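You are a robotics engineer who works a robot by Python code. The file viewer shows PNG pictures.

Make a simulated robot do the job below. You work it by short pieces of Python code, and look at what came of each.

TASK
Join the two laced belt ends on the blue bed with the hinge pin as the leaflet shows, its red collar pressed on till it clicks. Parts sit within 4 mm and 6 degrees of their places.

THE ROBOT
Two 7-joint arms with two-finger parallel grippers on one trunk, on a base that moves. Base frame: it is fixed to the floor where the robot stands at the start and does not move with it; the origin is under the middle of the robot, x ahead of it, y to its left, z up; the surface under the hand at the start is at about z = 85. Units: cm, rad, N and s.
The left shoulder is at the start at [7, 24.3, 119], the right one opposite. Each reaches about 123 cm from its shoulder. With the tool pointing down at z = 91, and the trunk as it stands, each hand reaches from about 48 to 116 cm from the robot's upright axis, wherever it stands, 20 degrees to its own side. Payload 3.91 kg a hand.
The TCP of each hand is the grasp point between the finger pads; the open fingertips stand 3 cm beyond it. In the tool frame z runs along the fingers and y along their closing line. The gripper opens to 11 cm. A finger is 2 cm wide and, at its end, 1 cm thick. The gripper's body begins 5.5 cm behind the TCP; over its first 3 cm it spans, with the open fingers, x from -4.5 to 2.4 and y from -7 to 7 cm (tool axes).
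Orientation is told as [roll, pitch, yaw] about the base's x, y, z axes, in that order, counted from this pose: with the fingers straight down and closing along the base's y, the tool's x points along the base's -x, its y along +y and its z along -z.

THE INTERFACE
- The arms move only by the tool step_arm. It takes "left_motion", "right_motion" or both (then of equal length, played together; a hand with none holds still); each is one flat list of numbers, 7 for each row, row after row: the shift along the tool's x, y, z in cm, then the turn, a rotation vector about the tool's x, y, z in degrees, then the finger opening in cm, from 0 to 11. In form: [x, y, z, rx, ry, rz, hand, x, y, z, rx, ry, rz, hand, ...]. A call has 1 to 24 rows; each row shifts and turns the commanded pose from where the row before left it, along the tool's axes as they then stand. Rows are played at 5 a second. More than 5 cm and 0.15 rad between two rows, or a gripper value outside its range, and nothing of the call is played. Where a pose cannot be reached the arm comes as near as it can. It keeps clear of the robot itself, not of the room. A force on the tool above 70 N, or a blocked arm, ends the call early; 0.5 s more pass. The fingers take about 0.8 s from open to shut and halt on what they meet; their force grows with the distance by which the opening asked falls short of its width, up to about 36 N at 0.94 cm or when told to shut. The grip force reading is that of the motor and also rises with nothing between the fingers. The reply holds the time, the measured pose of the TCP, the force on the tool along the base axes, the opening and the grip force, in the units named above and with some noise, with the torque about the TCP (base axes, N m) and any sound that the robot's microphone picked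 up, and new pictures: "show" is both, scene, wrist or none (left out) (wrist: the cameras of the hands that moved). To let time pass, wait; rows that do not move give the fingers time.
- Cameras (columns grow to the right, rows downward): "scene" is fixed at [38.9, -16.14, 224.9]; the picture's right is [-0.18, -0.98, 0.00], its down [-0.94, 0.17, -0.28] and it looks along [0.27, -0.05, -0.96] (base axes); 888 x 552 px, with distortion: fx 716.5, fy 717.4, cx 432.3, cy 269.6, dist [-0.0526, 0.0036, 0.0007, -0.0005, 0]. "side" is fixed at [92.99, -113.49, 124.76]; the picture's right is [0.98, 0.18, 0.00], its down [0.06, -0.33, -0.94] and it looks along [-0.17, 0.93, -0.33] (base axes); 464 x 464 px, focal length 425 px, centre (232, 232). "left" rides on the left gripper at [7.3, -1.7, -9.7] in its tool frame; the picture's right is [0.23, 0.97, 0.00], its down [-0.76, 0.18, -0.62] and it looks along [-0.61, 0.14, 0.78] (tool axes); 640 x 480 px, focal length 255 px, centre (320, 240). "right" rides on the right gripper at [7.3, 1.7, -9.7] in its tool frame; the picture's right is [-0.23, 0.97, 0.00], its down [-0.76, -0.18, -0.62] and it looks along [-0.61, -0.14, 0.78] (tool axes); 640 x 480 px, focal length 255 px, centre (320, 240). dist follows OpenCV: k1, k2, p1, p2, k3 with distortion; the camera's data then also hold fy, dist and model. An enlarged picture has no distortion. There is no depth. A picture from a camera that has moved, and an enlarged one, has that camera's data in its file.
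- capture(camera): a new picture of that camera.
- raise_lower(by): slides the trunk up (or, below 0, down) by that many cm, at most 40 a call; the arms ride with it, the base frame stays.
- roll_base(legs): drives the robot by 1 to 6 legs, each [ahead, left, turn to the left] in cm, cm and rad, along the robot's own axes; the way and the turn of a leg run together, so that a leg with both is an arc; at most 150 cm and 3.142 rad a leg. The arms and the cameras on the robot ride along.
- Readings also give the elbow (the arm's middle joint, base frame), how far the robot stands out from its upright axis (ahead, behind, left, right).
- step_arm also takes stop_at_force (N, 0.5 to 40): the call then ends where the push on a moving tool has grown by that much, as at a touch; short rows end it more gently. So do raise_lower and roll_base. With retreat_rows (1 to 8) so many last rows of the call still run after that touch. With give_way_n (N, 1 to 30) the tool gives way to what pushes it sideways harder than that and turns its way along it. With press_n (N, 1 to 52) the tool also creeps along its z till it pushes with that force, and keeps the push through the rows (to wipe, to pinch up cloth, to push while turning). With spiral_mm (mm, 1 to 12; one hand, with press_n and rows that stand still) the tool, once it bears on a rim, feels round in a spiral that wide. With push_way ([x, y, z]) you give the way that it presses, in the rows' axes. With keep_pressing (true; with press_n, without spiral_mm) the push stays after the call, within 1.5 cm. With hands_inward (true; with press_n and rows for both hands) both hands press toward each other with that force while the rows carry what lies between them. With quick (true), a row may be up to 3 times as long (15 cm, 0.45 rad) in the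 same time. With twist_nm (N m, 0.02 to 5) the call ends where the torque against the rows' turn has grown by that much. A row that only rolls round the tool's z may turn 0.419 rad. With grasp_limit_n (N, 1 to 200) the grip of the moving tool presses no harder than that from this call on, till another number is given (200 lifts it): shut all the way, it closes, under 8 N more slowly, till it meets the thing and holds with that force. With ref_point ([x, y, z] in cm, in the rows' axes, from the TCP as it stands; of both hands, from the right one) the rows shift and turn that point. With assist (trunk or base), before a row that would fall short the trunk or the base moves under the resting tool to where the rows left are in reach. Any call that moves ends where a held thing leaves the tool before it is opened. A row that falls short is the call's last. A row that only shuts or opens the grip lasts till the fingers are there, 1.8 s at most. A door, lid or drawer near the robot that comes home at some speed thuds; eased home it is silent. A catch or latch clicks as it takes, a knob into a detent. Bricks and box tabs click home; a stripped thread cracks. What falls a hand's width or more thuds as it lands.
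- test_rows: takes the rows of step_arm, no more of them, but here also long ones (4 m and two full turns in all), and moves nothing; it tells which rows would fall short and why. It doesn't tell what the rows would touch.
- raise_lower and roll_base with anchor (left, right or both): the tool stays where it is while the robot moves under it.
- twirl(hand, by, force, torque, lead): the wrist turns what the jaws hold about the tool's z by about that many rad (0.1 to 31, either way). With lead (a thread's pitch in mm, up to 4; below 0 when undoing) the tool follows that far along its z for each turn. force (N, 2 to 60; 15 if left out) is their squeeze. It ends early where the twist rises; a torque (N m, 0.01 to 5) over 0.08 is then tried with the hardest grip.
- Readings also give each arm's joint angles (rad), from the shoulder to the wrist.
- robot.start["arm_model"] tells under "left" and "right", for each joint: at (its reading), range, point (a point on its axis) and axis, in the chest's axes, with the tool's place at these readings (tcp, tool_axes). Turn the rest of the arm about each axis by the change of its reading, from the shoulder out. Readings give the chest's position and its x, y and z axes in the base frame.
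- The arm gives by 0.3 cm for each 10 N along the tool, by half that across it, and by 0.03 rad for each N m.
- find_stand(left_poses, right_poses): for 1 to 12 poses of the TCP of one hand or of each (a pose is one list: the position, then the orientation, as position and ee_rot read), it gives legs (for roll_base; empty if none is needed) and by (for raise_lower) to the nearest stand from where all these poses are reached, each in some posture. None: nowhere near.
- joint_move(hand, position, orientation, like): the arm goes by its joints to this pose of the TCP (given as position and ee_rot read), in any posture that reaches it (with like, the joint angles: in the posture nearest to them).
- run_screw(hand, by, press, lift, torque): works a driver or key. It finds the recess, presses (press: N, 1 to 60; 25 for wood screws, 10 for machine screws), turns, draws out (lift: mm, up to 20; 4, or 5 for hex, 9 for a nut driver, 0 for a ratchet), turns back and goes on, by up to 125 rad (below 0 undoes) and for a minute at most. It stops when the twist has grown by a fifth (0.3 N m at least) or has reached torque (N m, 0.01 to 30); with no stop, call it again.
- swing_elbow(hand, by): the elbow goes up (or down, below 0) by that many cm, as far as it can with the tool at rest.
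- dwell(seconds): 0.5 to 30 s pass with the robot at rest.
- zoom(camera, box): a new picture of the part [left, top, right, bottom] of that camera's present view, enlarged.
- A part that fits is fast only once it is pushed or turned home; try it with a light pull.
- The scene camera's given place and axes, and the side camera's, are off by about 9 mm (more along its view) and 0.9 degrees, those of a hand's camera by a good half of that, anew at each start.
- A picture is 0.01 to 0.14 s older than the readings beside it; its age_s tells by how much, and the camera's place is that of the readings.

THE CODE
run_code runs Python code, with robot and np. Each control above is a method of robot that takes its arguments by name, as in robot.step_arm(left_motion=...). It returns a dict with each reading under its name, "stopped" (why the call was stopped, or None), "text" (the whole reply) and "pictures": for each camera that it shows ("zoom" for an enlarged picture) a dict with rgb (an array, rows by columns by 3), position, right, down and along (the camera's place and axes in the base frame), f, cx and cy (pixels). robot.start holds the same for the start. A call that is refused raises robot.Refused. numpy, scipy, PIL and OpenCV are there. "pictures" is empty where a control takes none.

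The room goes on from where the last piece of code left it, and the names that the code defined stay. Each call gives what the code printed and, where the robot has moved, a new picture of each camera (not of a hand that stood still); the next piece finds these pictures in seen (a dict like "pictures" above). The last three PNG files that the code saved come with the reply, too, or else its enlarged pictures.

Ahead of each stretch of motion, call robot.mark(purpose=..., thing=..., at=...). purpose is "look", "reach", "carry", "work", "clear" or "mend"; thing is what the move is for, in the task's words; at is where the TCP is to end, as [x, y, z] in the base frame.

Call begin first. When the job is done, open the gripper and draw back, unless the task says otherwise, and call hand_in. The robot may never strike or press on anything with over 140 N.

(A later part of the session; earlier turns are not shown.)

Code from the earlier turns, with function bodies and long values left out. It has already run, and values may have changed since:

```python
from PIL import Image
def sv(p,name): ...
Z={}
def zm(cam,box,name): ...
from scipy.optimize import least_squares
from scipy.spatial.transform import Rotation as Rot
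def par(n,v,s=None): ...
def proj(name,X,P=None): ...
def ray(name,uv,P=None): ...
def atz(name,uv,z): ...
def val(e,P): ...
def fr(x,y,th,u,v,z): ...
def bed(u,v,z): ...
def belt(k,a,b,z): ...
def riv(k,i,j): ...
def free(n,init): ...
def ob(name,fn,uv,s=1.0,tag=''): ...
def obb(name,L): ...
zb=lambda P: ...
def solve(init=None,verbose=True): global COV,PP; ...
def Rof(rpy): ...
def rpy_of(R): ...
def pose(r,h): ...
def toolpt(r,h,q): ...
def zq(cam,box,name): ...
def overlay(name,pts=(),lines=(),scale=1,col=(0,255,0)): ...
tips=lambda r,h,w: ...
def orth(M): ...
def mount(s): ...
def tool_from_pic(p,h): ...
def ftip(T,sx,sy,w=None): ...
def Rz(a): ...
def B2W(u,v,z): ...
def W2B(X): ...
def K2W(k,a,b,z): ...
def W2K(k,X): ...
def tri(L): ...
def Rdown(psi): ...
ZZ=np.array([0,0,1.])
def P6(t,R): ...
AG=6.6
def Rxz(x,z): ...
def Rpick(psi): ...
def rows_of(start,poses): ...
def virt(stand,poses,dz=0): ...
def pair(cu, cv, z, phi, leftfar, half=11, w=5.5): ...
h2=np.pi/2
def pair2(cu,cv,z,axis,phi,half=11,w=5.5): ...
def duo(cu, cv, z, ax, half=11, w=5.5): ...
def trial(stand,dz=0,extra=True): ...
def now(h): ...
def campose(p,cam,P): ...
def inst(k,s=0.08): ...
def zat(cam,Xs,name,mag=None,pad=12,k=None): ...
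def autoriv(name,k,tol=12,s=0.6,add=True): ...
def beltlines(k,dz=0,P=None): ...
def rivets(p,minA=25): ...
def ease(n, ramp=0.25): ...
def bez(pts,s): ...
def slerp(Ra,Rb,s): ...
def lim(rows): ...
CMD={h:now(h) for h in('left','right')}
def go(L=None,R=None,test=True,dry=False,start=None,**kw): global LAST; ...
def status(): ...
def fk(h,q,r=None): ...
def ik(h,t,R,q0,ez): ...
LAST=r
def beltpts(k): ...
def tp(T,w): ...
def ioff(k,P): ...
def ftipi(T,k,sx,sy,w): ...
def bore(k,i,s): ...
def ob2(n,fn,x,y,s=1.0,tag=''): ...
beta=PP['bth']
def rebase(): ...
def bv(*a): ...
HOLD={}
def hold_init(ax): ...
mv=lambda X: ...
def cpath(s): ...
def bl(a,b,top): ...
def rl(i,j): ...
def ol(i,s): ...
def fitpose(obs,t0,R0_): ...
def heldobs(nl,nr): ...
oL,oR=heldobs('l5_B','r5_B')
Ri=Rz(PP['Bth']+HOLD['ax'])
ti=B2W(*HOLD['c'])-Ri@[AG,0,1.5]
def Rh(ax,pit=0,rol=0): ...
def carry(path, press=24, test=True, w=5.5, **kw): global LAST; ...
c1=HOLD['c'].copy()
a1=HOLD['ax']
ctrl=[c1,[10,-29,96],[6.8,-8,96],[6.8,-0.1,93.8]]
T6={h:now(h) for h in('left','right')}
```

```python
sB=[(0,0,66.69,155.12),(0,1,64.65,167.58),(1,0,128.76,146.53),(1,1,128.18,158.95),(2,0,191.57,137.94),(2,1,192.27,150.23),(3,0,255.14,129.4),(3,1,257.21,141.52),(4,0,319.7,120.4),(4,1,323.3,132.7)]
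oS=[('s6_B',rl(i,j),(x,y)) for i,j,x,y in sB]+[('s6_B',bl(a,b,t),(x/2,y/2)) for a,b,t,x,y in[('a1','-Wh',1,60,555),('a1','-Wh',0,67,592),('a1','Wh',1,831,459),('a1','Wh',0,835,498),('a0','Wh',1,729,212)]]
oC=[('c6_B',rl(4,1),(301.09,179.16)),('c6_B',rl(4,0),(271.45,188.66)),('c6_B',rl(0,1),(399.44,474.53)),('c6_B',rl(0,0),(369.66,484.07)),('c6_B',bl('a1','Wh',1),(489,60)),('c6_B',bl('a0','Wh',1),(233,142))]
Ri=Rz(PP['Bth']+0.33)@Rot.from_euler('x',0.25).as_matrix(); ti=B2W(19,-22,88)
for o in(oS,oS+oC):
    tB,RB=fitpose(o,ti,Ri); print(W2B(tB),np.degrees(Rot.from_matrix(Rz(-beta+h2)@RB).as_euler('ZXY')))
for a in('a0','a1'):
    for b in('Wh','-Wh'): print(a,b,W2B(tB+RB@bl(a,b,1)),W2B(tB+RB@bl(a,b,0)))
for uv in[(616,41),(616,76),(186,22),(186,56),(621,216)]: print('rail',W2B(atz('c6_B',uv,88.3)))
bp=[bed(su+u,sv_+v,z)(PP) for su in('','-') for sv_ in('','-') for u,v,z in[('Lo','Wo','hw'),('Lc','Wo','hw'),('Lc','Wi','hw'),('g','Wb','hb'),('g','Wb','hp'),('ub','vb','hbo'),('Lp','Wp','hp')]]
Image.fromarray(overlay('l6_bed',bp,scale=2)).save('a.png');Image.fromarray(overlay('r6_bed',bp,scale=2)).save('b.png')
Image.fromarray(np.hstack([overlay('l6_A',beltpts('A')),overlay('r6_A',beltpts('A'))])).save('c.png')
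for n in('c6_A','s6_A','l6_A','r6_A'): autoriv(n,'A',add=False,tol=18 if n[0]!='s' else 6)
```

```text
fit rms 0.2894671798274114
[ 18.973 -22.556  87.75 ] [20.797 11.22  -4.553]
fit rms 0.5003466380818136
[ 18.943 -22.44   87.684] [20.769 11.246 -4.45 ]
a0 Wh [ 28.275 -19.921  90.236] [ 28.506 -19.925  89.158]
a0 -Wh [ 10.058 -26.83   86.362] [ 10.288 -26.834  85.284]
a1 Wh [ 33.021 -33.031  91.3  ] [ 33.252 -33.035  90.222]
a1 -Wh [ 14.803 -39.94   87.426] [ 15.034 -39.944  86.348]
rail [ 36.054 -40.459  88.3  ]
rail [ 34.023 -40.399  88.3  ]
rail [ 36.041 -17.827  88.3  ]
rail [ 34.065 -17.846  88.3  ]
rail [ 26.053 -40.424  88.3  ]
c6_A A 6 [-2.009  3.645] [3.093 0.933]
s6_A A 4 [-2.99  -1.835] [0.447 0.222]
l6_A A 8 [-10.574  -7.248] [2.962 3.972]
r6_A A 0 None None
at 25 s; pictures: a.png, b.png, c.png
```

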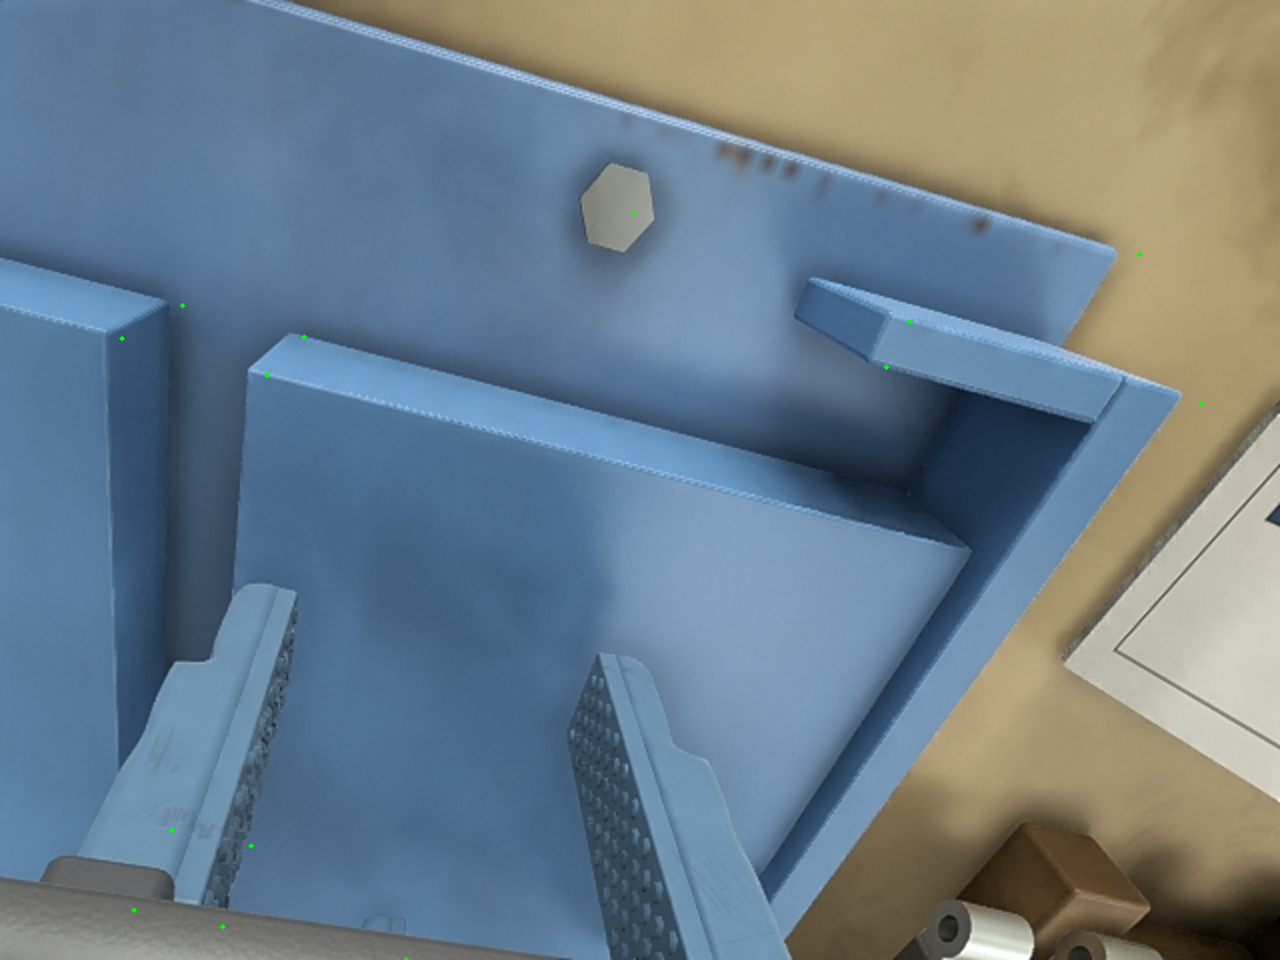

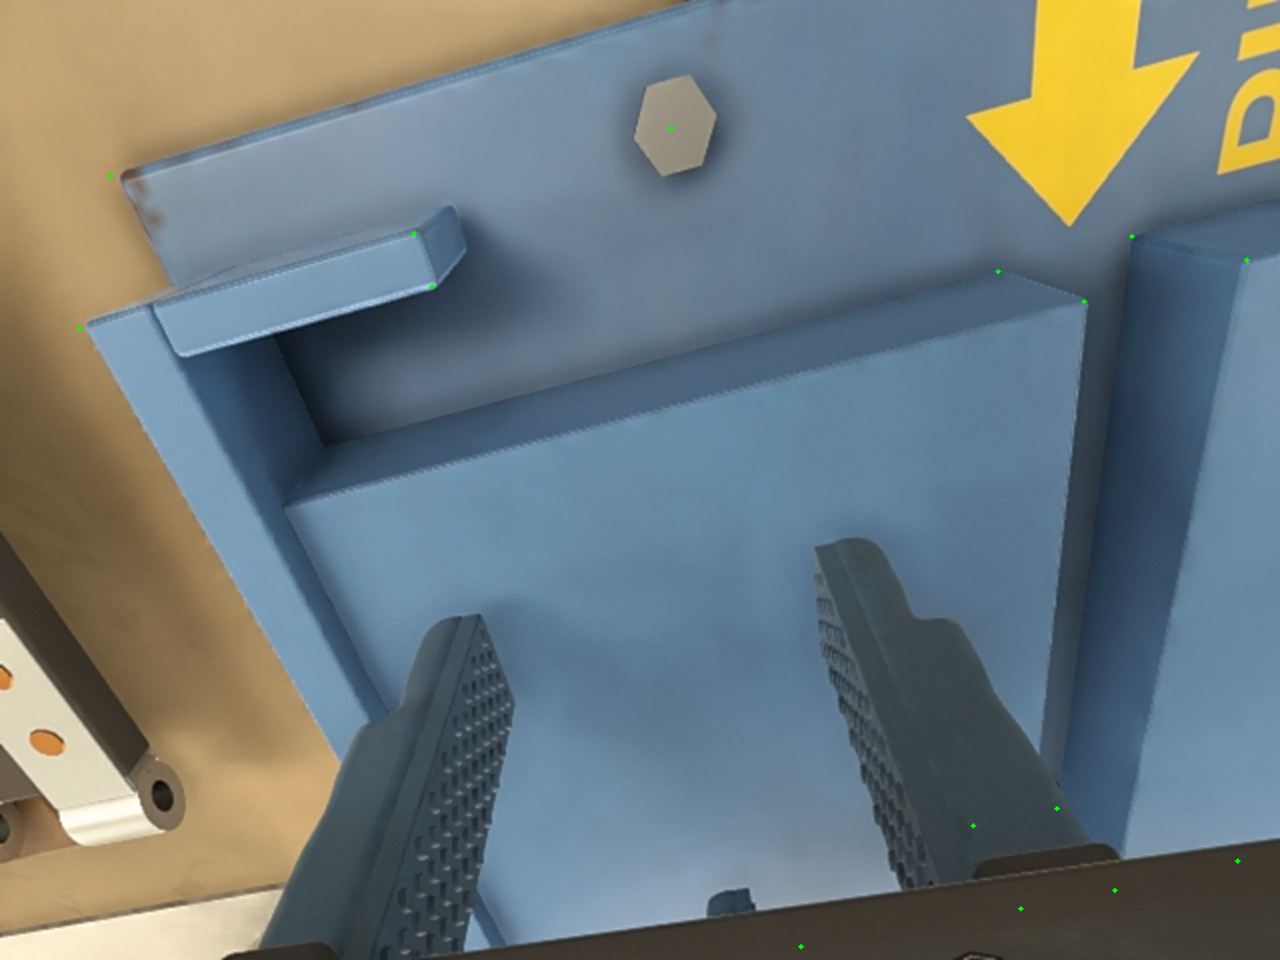

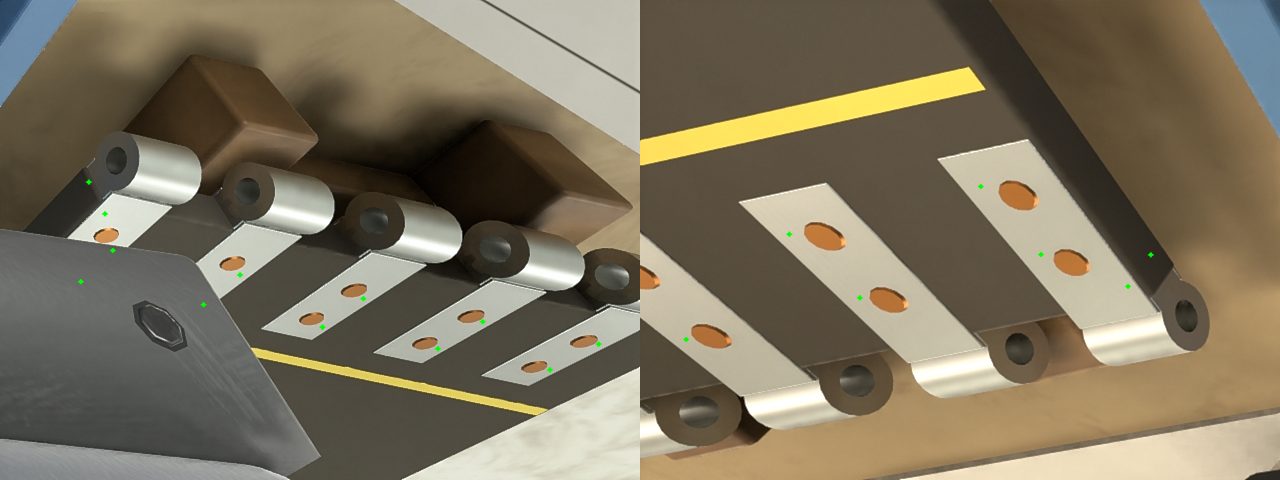

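```python
obb('l6_bed',[(u,v,z,x/2,y/2) for u,v,z,x,y in[('ub','vb','hbo',618,208),('Lp','Wp','hp',1118,249),('Lo','Wo','hw',1182,394),('Lc','Wo','hw',890,313),('Lc','Wi','hw',868,359),('g','Wb','hb',248,368),('g','Wb','hp',289,333),('-g','Wb','hb',106,333),('-g','Wb','hp',168,301)]])
obb('r6_bed',[(u,v,z,x/2,y/2) for u,v,z,x,y in[('ub','-vb','hbo',675,125),('Lp','-Wp','hp',120,176),('Lo','-Wo','hw',86,325),('Lc','-Wo','hw',417,231),('Lc','-Wi','hw',437,287),('g','-Wb','hb',1086,301),('g','-Wb','hp',999,270),('-g','-Wb','hb',1248,261),('-g','-Wb','hp',1133,235)]])
solve(PP)
beta=PP['bth']; U=Rz(beta)@[1,0,0]; V=Rz(beta)@[0,1,0]
tB,RB=fitpose(oS+oC,tB,RB)
ax_=RB[:,0]; by_=np.cross(ZZ,ax_); by_/=np.linalg.norm(by_); HB=np.array([ax_,by_,np.cross(ax_,by_)]).T
rho=np.arctan2((HB.T@RB)[2,1],(HB.T@RB)[1,1]); print('rho',np.degrees(rho),'ax',np.degrees(np.arctan2(by_@V,by_@U)),'pitch',np.degrees(np.arcsin(ax_[2])))
AG=6.1; WG=6.8; TI=np.radians(2.0)
def handR(H,s,tilt=TI): # s=+1 at the b+ edge; camera outside; fingers lean inward by tilt
    return Rxz(H@[0,s*np.cos(tilt),-np.sin(tilt)],H@[0,-s*np.sin(tilt),-np.cos(tilt)])
eb=PP['Wh']*np.cos(rho)+PP['th']/2*np.sin(rho); ez=PP['Wh']*np.sin(rho)-PP['th']/2*np.cos(rho)
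def handT(t0,H,s,eb,ez,depth,gap=0): # contact line 'depth' above the fingertip
    R=handR(H,s); return t0+H@[AG,s*(eb+gap),s*ez]-R@[-1.0,0,3-depth],R
gl=handT(tB,HB,1,eb,ez,1.1); gr=handT(tB,HB,-1,eb,ez,1.1)
for g in(gl,gr): print(W2B(g[0]),[W2B(g[0]+g[1]@[x,y*(WG/2+1),3]) for x in(1,-1) for y in(1,-1)])
```

```text
rms 0.6633430230846675
  out s_bedF Lo,-Wo,hw [1.546 3.022]
  out l3_B riv [ 0.377 -2.268]
scene_t0=-0.371(0.186), scene_r0=-0.019(0.001), scene_t1=0.363(0.194), scene_r1=0.000(0.001), scene_t2=-0.820(0.136), scene_r2=-0.009(0.001), side_t0=-0.244(0.092), side_r0=-0.000(0.001), side_t1=-0.353(0.091), side_r1=-0.009(0.001), side_t2=-0.308(0.076), side_r2=-0.010(0.001), left_t0=0.141(0.022), left_r0=-0.006(0.001), left_t1=-0.224(0.044), left_r1=-0.002(0.001), left_t2=-0.943(0.062), left_r2=0.009(0.001), right_t0=-0.300(0.027), right_r0=-0.013(0.002), right_t1=0.171(0.051), right_r1=0.006(0.002), right_t2=0.255(0.061), right_r2=-0.013(0.001), bx=75.552(0.032), by=-25.340(0.031), bth=-0.222(0.001), Lp=16.407(0.022), Wp=12.451(0.019), hp=85.577(0.077), g=1.247(0.011), Wb=7.456(0.015), hb=88.953(0.075), Lo=16.061(0.020), Wi=10.099(0.016), Wo=10.760(0.014), hw=89.769(0.072), Lc=11.041(0.014), ub=7.007(0.017), vb=10.996(0.018), hbo=86.077(0.079), Ax=104.929(0.041), Ay=-34.582(0.039), Ath=-1.792(0.001), Bx=100.081(0.042), By=-56.026(0.040), Bth=-1.793(0.001), zt=89.419(0.076), th=1.101(0.029), a0=1.000(0.001), a1=14.987(0.024), Wh=9.931(0.014), ar1=2.219(0.016), ar2=3.817(0.016), b0=-8.982(0.015), pit=3.986(0.004), dzr=0.158(0.020), tip0=82.751(0.046), tip1=-7.649(0.045), tip2=87.686(0.085), col0=79.923(0.051), col1=-0.432(0.051), col2=86.800(0.092), fw=0.981(0.008), fo=5.588(0.014), fz=3.004(0.059), i1l_0=0.094(0.048), i1l_1=-0.026(0.040), i1l_2=-0.010(0.045), i0l_0=-0.045(0.050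), i0l_1=-0.037(0.048), i0l_2=-0.038(0.056), i0r_0=0.028(0.057), i0r_1=0.136(0.066), i0r_2=0.029(0.071), i2r_0=0.002(0.052), i2r_1=0.046(0.047), i2r_2=0.027(0.055), i3l_0=0.020(0.055), i3l_1=-0.166(0.048), i3l_2=0.156(0.048), i3r_0=-0.077(0.042), i3r_1=0.028(0.036), i3r_2=0.026(0.044), ah=0.002(0.019), kw=0.876(0.022), i6l_0=0.266(0.039), i6l_1=-0.072(0.041), i6l_2=0.047(0.047), i6r_0=0.026(0.035), i6r_1=0.008(0.037), i6r_2=0.044(0.047)
fit rms 0.4957933392155538
rho 11.26094505761309 ax 19.896927813904416 pitch 4.361677356260241
[ 31.189 -24.217  91.388] [array([ 33.602, -28.255,  88.698]), array([ 30.616, -20.004,  88.029]), array([ 31.72 , -28.93 ,  88.768]), array([ 28.734, -20.679,  88.098])]
[ 10.738 -31.845  88.597] [array([  8.482, -28.241,  85.238]), array([ 11.469, -36.492,  85.907]), array([ 10.36 , -27.556,  85.308]), array([ 13.346, -35.807,  85.977])]
at 25 s; pictures: none, as the robot has not moved
```

```python
CMD['left']=(T6['left'][0],CMD['left'][1]); CMD['right']=(T6['right'][0],CMD['right'][1])
hl=handT(tB,HB,1,eb,ez,1.1,1.2); hr=handT(tB,HB,-1,eb,ez,1.15,1.2)
e1=hl[0]+[0,0,3.6]; e2=hr[0]+[0,0,3.0]
def polar_path(e1,Re1,e2,Re2,n,w,zup=3,fast=3,cmid=None):
    a0,b0=CMD['left'][0],CMD['right'][0]; d0=a0-b0; d1=e1-e2
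    an0=np.arctan2(d0[1],d0[0]); an1=an0+(np.arctan2(d1[1],d1[0])-an0+np.pi)%(2*np.pi)-np.pi
    r0,r1=np.hypot(*d0[:2])/2,np.hypot(*d1[:2])/2; L=[];Rr_=[]
    for s in ease(n,.3):
        c=bez([(a0+b0)/2]+([cmid] if cmid is not None else [])+[(e1+e2)/2],s); an=an0+(an1-an0)*s; rr=r1+(r0-r1)*(1-s)**fast
        d=rr*np.array([np.cos(an),np.sin(an),0])
        pl=c+d; pl[2]=bez([a0[2],a0[2]+zup,e1[2]+zup,e1[2]],s); pr=c-d; pr[2]=bez([b0[2],b0[2]+zup,max(e2[2],b0[2])+zup,e2[2]],s)
        L.append((pl,slerp(CMD['left'][1],Re1,s),w)); Rr_.append((pr,slerp(CMD['right'][1],Re2,s),w))
    return L,Rr_
L,Rr_=polar_path(e1,hl[1],e2,hr[1],18,WG)
for a,b in list(zip(L,Rr_))[::2]: print(W2B(a[0]),W2B(a[0]+a[1]@[10,-1.7,-12]),W2B(b[0]))
robot.mark(purpose='mend',thing='first laced belt end',at=[float(x) for x in gr[0]])
r=go(L,Rr_)
```

```text
[ 5.725  3.486 93.955] [  4.973  13.493 106.046] [ 9.626 -5.268 93.788]
[ 6.824  3.117 94.573] [  6.893  13.259 106.574] [10.519 -8.967 94.377]
[ 9.645  1.971 95.474] [ 11.135  12.17  107.333] [ 11.108 -14.785  95.143]
[13.778 -0.35  96.219] [ 16.855   9.651 107.941] [ 10.803 -20.282  95.609]
[18.375 -3.886 96.645] [ 22.983   5.645 108.256] [ 10.033 -24.564  95.625]
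[22.938 -8.556 96.709] [ 28.973   0.246 108.242] [  9.299 -27.711  95.154]
[ 27.105 -14.137  96.373] [ 34.423  -6.3   107.859] [  8.959 -29.948  94.162]
[ 30.32  -19.644  95.703] [ 38.625 -12.841 107.176] [  9.154 -31.405  92.809]
[ 31.96  -23.012  95.139] [ 40.765 -16.879 106.617] [  9.506 -32.105  91.805]
{'left_motion': (18, (np.float64(3.53), np.float64(0.087))), 'right_motion': (18, (np.float64(3.15), np.float64(0.087)))}
time_s: 29.4
left_position: [101.97, -55.82, 94.91]
left_ee_rot: [0.072, -0.032, -3.017]
left_wrist_force: [0.1, -0.8, 0.6]
left_moment: [0.01, -0.02, 0.0]
left_width: 6.74
left_gripper_force: 0.0
left_joint angles: [1.41, 0.351, -1.398, 1.382, 1.436, -1.587, -1.772]
left_elbow: [81.48, -8.12, 111.31]
right_position: [77.75, -59.22, 91.64]
right_ee_rot: [-0.072, -0.028, 0.131]
right_wrist_force: [-0.3, 0.1, 0.3]
right_moment: [-0.02, 0.01, 0.0]
right_width: 6.83
right_gripper_force: 0.0
right_joint angles: [1.44, 0.738, -1.571, 2.077, 1.368, -1.583, 0.983]
right_elbow: [50.37, -100.53, 113.48]
left joints allow a turn about the tool's z of: [1.222, -4.887]
right joints allow a turn about the tool's z of: [2.094, -4.014]
trunk travel left (down, up): [-63.5, 30.5]
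robot x, y, heading: [15.69, -32.83, -0.229]
stands out: [98.2, 27.0, 48.1, 65.8]
chest position: [16.97, -33.37, 118.87]
chest axes: [[0.9734, -0.229, -0.011], [0.229, 0.9734, 0.0015], [0.0104, -0.004, 0.9999]]
left bed-frame [ 32.383 -23.996  94.805] meas-cmd [ 0.066 -0.187 -0.182] rot err [ 0.006 -0.003  0.001] F [ 0.274 -0.758  0.6  ]
right bed-frame [  9.686 -32.446  91.717] meas-cmd [ 0.073 -0.189  0.17 ] rot err [0.001 0.006 0.004] F [-0.315  0.031  0.3  ]
at 29 s; pictures: scene, right, left, side
```

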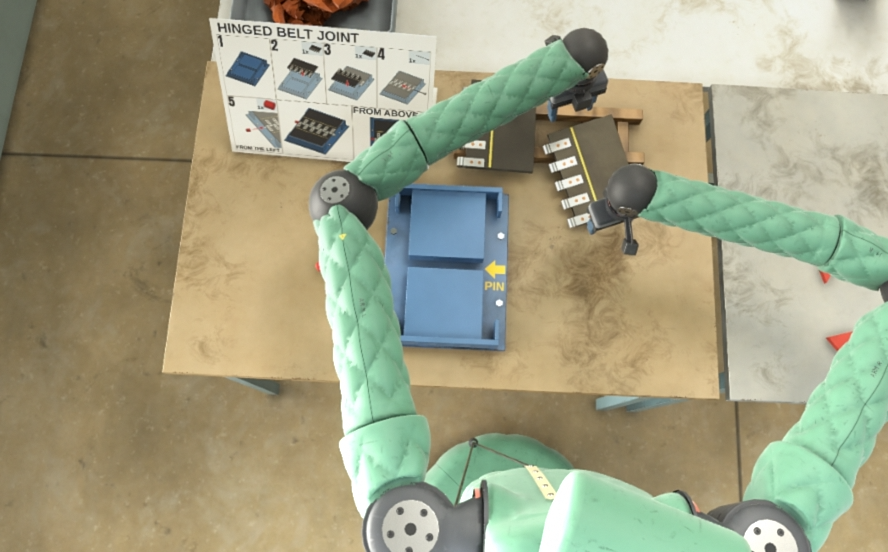

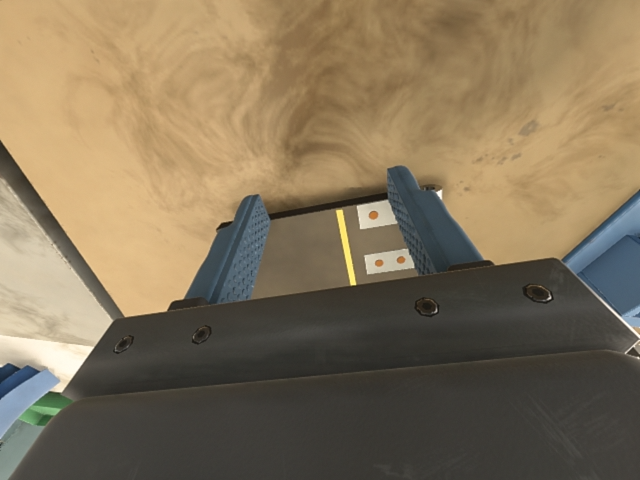

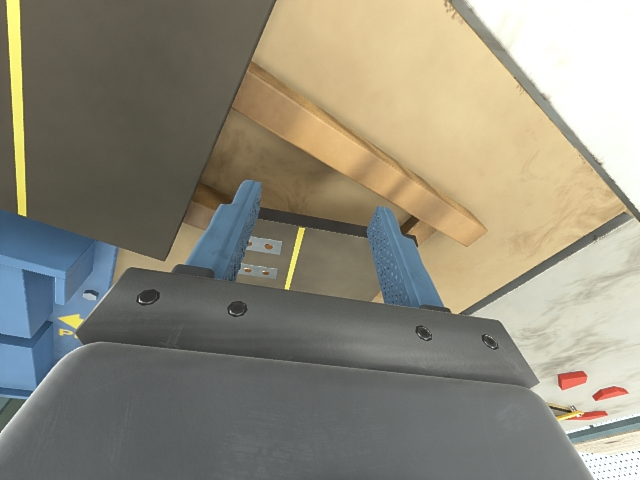

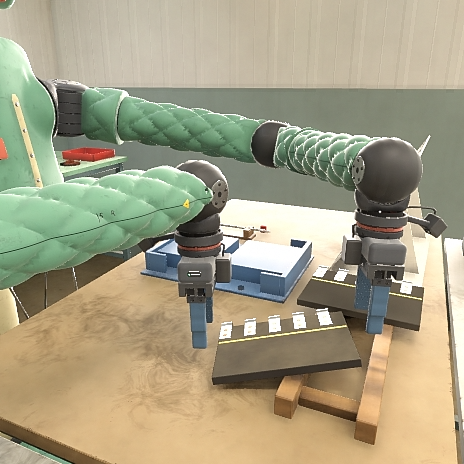

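```python
T7={h:now(h) for h in('left','right')}
zq('left',[190,150,430,330],'l7_B'); zq('right',[205,135,455,322],'r7_B')
def posepts(t,R): return [t+R@bl(a,b,k) for a in('a0','a1') for b in('Wh','-Wh') for k in(0,1)]+[t+R@rl(i,j) for i in range(5) for j in range(2)]+[t+R@ol(0,-1),t+R@ol(4,1)]
Image.fromarray(np.hstack([overlay('l7_B',posepts(tB,RB)),overlay('r7_B',posepts(tB,RB))])).save('a.png')
zq('side',[170,280,260,380],'s7_R'); zq('side',[325,270,425,380],'s7_L')
Image.fromarray(np.hstack([overlay('s7_R',posepts(tB,RB)+tp(T7['right'],6.8)),overlay('s7_L',posepts(tB,RB)+tp(T7['left'],6.8))])).save('b.png')
def rivobs(name,t,R,tol=12):
    det=np.array([d[:2] for d in rivets(Z[name],10)]); o=[]
    for i in range(5):
        for j in range(2):
            if len(det)==0: continue
            uv=proj(name,t+R@rl(i,j)); d=np.linalg.norm(det-uv,axis=1); m=d.argmin()
            if d[m]<tol: o.append((name,rl(i,j),tuple(det[m])))
    return o
# sensitivity of the squeeze to uneven joint lag, for the paths already run
def sens(seqL,seqR,qL,qR):
    out=[]; q={'left':np.array(qL),'right':np.array(qR)}
    for k,(a,b) in enumerate(zip(seqL,seqR)):
        d=a[0]-b[0]; d/=np.linalg.norm(d); c={}
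        for h,p in(('left',a),('right',b)):
            q2,e=ik(h,p[0],p[1],q[h],113); base=fk(h,q[h])[0]
            c[h]=np.array([(fk(h,q[h]+np.eye(7)[i]*(q2-q[h])[i])[0]-base)@d*5 for i in range(7)]); q[h]=q2
        if k: out.append(c['left']-c['right'])
    return np.array(out)
qL0=[1.48,0.112,-1.506,0.97,1.449,-1.541,-2.248]; qR0=[1.504,0.649,-1.593,1.815,1.508,-1.527,1.133]
sq=[duo(*bez(ctrl,s),a1+(h2-a1)*s) for s in [0]+list(ease(22,.3))]
print(sens([s[0] for s in sq],[s[1] for s in sq],qL0,qR0)[:,[1,3]].T)
sq=[duo(*bez([[30.43,-30.84,93.8],[10,-29,95.5],[6.6,-8,95.5],[6.6,0,93.8]],s),0.025+(h2-.025)*s) for s in (0,0.003,0.01,0.02,0.035)]
print(sens([s[0] for s in sq],[s[1] for s in sq],qL0,qR0)[:,[1,3]].T)
```

```text
[[  3.295   5.765   8.526  11.564  14.773  17.95   18.273  17.946  17.343  16.515  15.501  14.331  13.027  11.608  10.092   8.501   6.762   4.469   2.816
    1.683   0.939   0.461]
 [ -3.069  -5.479  -8.223 -11.248 -14.412 -17.483 -17.727 -17.315 -16.614 -15.676 -14.543 -13.252 -11.831 -10.305  -8.7    -7.044  -5.31   -3.347  -1.996
   -1.121  -0.591  -0.282]]
[[ 0.784  1.852  2.69   4.14 ]
 [-0.684 -1.65  -2.445 -3.852]]
at 29 s; pictures: a.png, b.png
```

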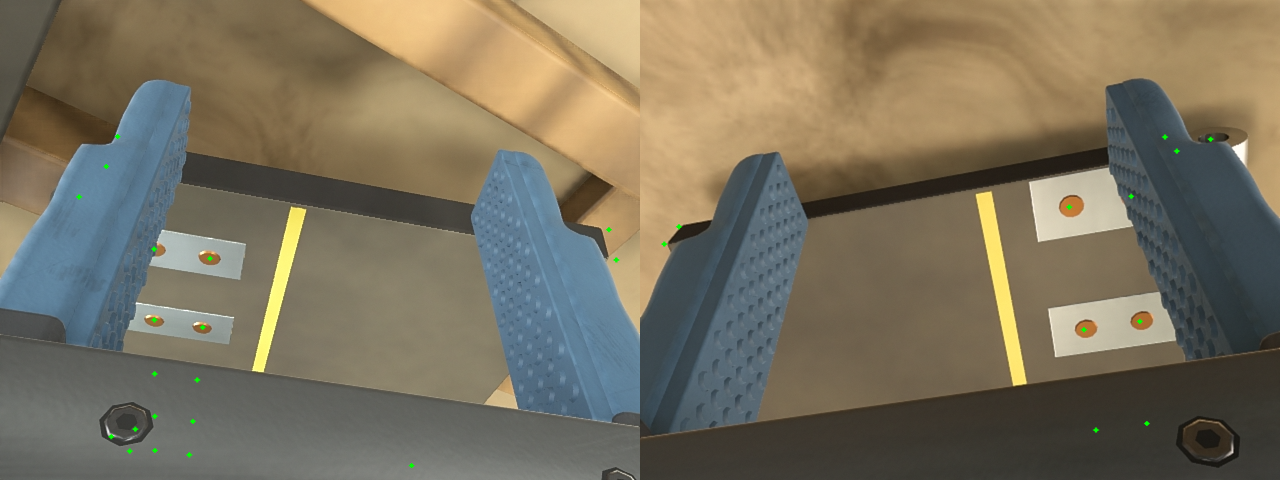

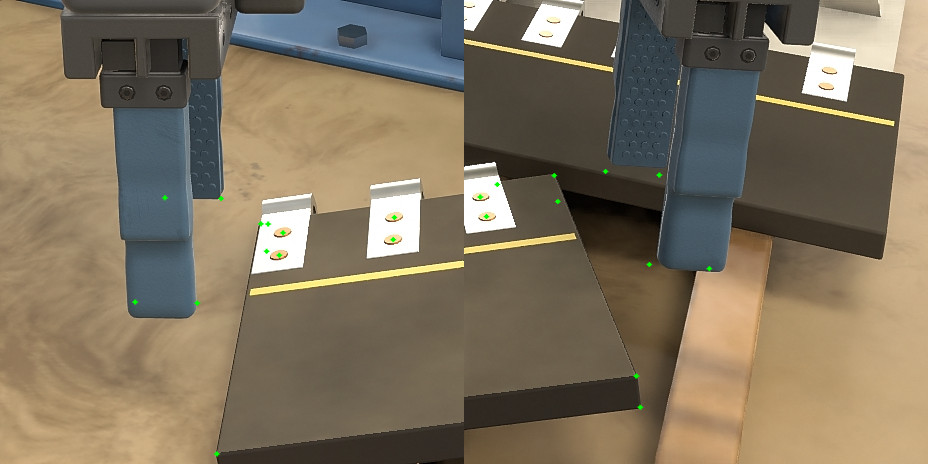

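```python
OL=bv(0.22,0,0.15)
gl=handT(tB,HB,1,eb,ez,1.1,0.12); gr=handT(tB,HB,-1,eb,ez,1.2,0.15)
tl=gl[0]-OL; tr=gr[0]
L=[(bez([CMD['left'][0],tl+0.3*by_+[0,0,1],tl],s),gl[1],WG) for s in ease(7,.4)]
Rr_=[(bez([CMD['right'][0],tr-0.5*by_+[0,0,0.8],tr],s),gr[1],WG) for s in ease(7,.4)]
r=go(L,Rr_)
for h in('left','right'):
    t,R=now(h); print(HB.T@(t+R@[-1,0,1.85]-tB),eb,ez,min((t+R@[x,y*(WG/2+1),3])[2] for x in(1,-1) for y in(1,-1)))
sv(zq('side',[170,300,260,390],'s8_R'),'a.png')
```

```text
{'left_motion': (7, (np.float64(0.94), np.float64(0.0))), 'right_motion': (7, (np.float64(0.75), np.float64(0.0)))}
time_s: 31.0
left_position: [100.71, -55.95, 91.02]
left_ee_rot: [0.072, -0.031, -3.018]
left_wrist_force: [-0.1, -0.1, 0.9]
left_moment: [-0.02, -0.03, 0.02]
left_width: 6.74
left_gripper_force: 0.1
left_joint angles: [1.368, 0.356, -1.41, 1.408, 1.403, -1.555, -1.752]
left_elbow: [81.41, -7.44, 109.29]
right_position: [78.79, -58.84, 88.63]
right_ee_rot: [-0.072, -0.028, 0.131]
right_wrist_force: [0.5, -0.2, -0.2]
right_moment: [0.0, 0.01, 0.02]
right_width: 6.83
right_gripper_force: 0.1
right_joint angles: [1.405, 0.721, -1.587, 2.04, 1.326, -1.557, 0.967]
right_elbow: [50.8, -99.77, 111.81]
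left joints allow a turn about the tool's z of: [1.222, -4.887]
right joints allow a turn about the tool's z of: [2.094, -4.014]
trunk travel left (down, up): [-63.5, 30.5]
robot x, y, heading: [15.69, -32.83, -0.229]
stands out: [96.9, 27.0, 48.4, 65.1]
chest position: [16.97, -33.35, 118.88]
chest axes: [[0.9734, -0.229, -0.011], [0.229, 0.9734, 0.0013], [0.0105, -0.0038, 0.9999]]
left bed-frame [ 31.178 -24.299  91.215] meas-cmd [ 0.097 -0.123 -0.022] rot err [ 0.003 -0.003  0.001] F [-0.076 -0.12   0.9  ]
right bed-frame [ 10.773 -32.053  88.641] meas-cmd [ 0.169 -0.151  0.143] rot err [0.002 0.007 0.004] F [ 0.532 -0.085 -0.2  ]
[6.159 9.818 1.268] 9.847185153527052 1.3993847465755402 87.86535679568547
[ 6.296 -9.898 -1.328] 9.847185153527052 1.3993847465755402 85.3070467958571
at 31 s; pictures: scene, right, left, side, a.png
```

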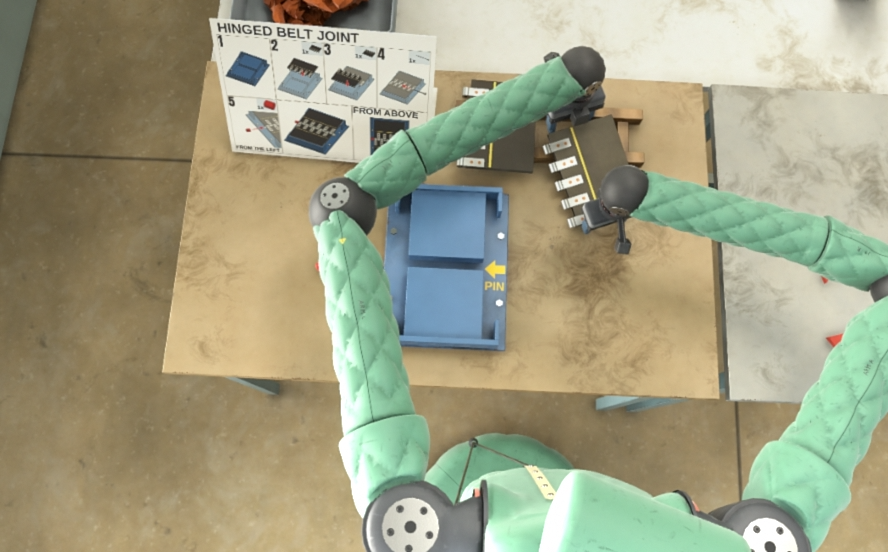

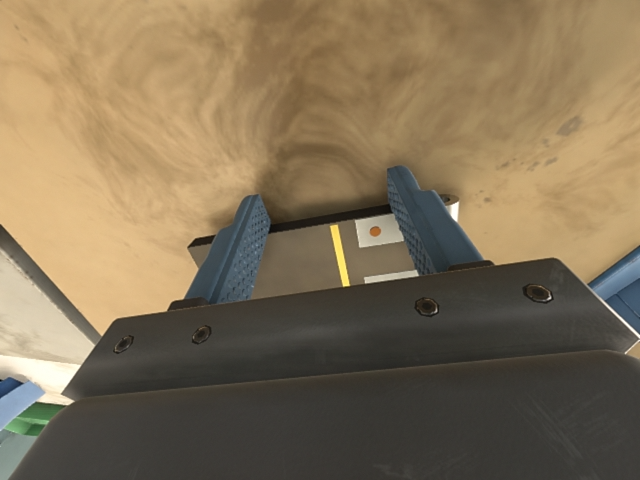

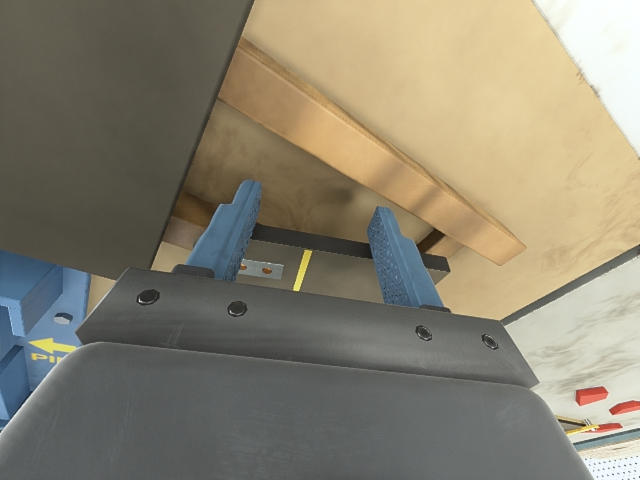

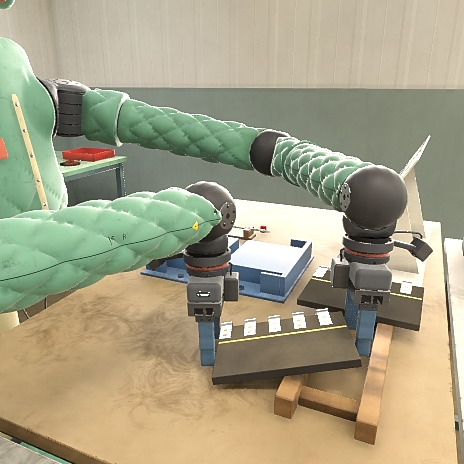

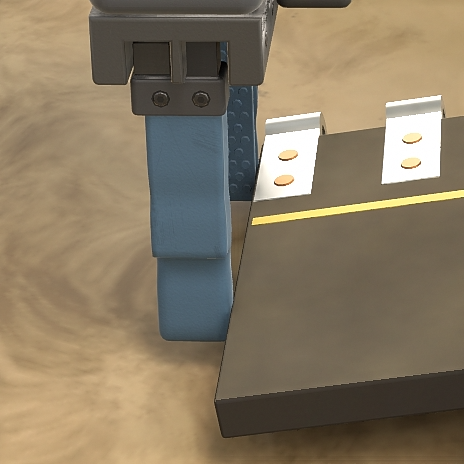

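```python
def Fsq(r=None):
    r=r or LAST; d=CMD['left'][0]-CMD['right'][0]; d[2]=0; d/=np.linalg.norm(d)
    g=lambda h: np.array(r.get(h+'_mean force',r[h+'_wrist_force']))
    return round(float(np.array(r['left_wrist_force'])@d),1),round(float(-np.array(r['right_wrist_force'])@d),1)
dq=HB@[0,np.cos(0.14),np.sin(0.14)]
L=[(CMD['left'][0]-dq*0.45*s,CMD['left'][1],WG) for s in(.4,.75,1)]
Rr_=[(CMD['right'][0]+dq*0.3*s-ZZ*0.08*s,CMD['right'][1],WG) for s in(.4,.75,1)]
r=go(L,Rr_,test=False); print(Fsq())
```

```text
{'left_motion': (3, (np.float64(0.18), np.float64(0.0))), 'right_motion': (3, (np.float64(0.12), np.float64(0.0)))}
time_s: 31.8
left_position: [100.69, -56.03, 91.26]
left_ee_rot: [0.074, -0.026, -3.014]
left_wrist_force: [15.0, -0.7, 1.2]
left_moment: [0.11, -0.23, 0.04]
left_width: 6.74
left_gripper_force: 0.1
left_joint angles: [1.368, 0.358, -1.41, 1.414, 1.398, -1.553, -1.747]
left_elbow: [81.2, -7.46, 109.3]
right_position: [78.84, -58.85, 88.63]
right_ee_rot: [-0.073, -0.028, 0.13]
right_wrist_force: [-12.9, -2.6, 3.4]
right_moment: [0.07, 0.23, 0.08]
right_width: 6.82
right_gripper_force: 0.1
right_joint angles: [1.405, 0.719, -1.587, 2.039, 1.328, -1.559, 0.969]
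right_elbow: [50.78, -99.58, 111.68]
left joints allow a turn about the tool's z of: [1.222, -4.887]
right joints allow a turn about the tool's z of: [2.094, -4.014]
trunk travel left (down, up): [-63.5, 30.5]
robot x, y, heading: [15.69, -32.83, -0.229]
stands out: [96.7, 27.0, 48.4, 65.1]
chest position: [16.96, -33.38, 118.89]
chest axes: [[0.9733, -0.2291, -0.011], [0.2292, 0.9734, 0.0016], [0.0103, -0.004, 0.9999]]
left bed-frame [ 31.088 -24.331  91.317] meas-cmd [0.423 0.001 0.142] rot err [ 0.007 -0.007  0.003] F [14.786  2.62   1.2  ]
right bed-frame [ 10.701 -32.005  88.504] meas-cmd [-0.18  -0.207  0.045] rot err [0.001 0.007 0.004] F [-12.011  -5.377   3.4  ]
(14.8, 13.1)
at 32 s; pictures: scene, side
```

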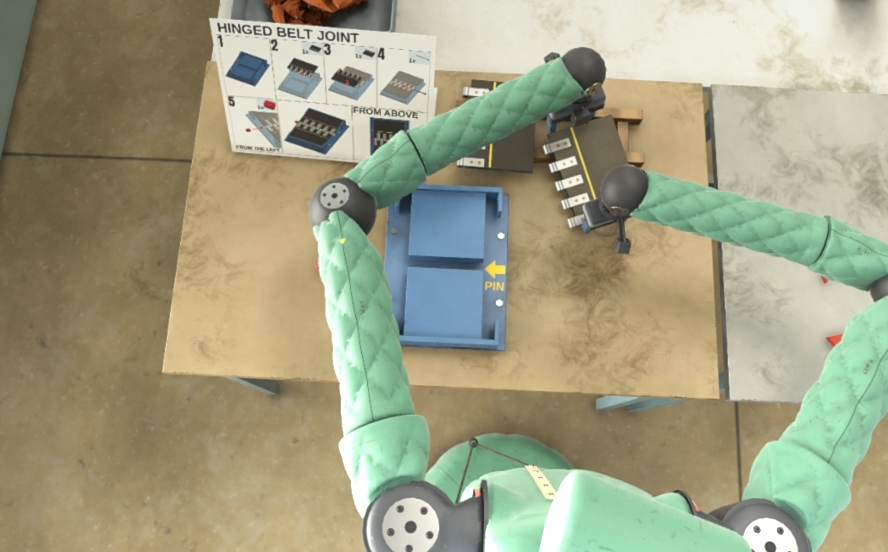

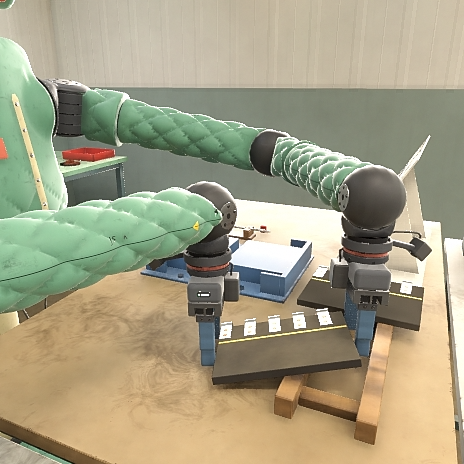

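```python
robot.mark(purpose='carry',thing='first laced belt end',at=[float(x) for x in B2W(AG,-11,92)])
a0_,b0_=CMD['left'][0],CMD['right'][0]; nz=HB[:,2]
L=[(a0_-by_*0.45*s,CMD['left'][1],WG) for s in(.4,.75,1)]; Rr_=[(b0_+by_*0.45*s,CMD['right'][1],WG) for s in(.4,.75,1)]
for s in ease(14,.3):
    L.append((a0_-by_*(0.45-0.08*min(1,1.5*s))+nz*1.8*s,CMD['left'][1],WG)); Rr_.append((b0_+by_*(0.45-0.08*min(1,1.5*s))+nz*5.7*s,CMD['right'][1],WG))
r=go(L,Rr_,test=False); print(Fsq())
zq('left',[180,140,460,350],'l9_B'); zq('right',[175,125,475,350],'r9_B'); zq('side',[185,250,405,400],'s9_B')
Image.fromarray(np.hstack([Z['l9_B']['rgb'],Z['r9_B']['rgb']])).save('a.png'); Image.fromarray(overlay('s9_B',scale=2)).save('b.png')
```

```text
{'left_motion': (17, (np.float64(0.18), np.float64(0.0))), 'right_motion': (17, (np.float64(0.52), np.float64(0.0)))}
time_s: 35.6
left_position: [100.61, -55.66, 92.76]
left_ee_rot: [0.069, -0.01, -3.01]
left_wrist_force: [27.4, 4.7, -2.4]
left_moment: [0.02, -0.51, 0.02]
left_width: 6.74
left_gripper_force: 0.1
left_joint angles: [1.382, 0.365, -1.403, 1.431, 1.395, -1.569, -1.735]
left_elbow: [81.17, -7.11, 110.08]
right_position: [78.73, -58.52, 94.07]
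right_ee_rot: [-0.072, -0.005, 0.134]
right_wrist_force: [-26.4, -3.4, -2.3]
right_moment: [0.01, 0.76, -0.03]
right_width: 6.85
right_gripper_force: 0.1
right_joint angles: [1.464, 0.712, -1.55, 2.049, 1.421, -1.62, 0.974]
right_elbow: [51.74, -99.45, 114.55]
left joints allow a turn about the tool's z of: [1.222, -4.887]
right joints allow a turn about the tool's z of: [2.094, -3.84]
trunk travel left (down, up): [-63.5, 30.5]
robot x, y, heading: [15.69, -32.83, -0.229]
stands out: [96.5, 27.0, 48.8, 64.8]
chest position: [17.03, -33.32, 118.88]
chest axes: [[0.9734, -0.229, -0.0116], [0.229, 0.9734, 0.0013], [0.011, -0.0039, 0.9999]]
left bed-frame [ 31.018 -24.04   92.822] meas-cmd [ 0.748  0.29  -0.147] rot err [ 0.013 -0.021  0.008] F [25.692 10.619 -2.4  ]
right bed-frame [ 10.595 -31.777  94.088] meas-cmd [-0.487 -0.512 -0.054] rot err [-0.005  0.028  0.006] F [-25.003  -9.13   -2.3  ]
(27.8, 26.6)
at 36 s; pictures: scene, right, left, side, a.png, b.png
```

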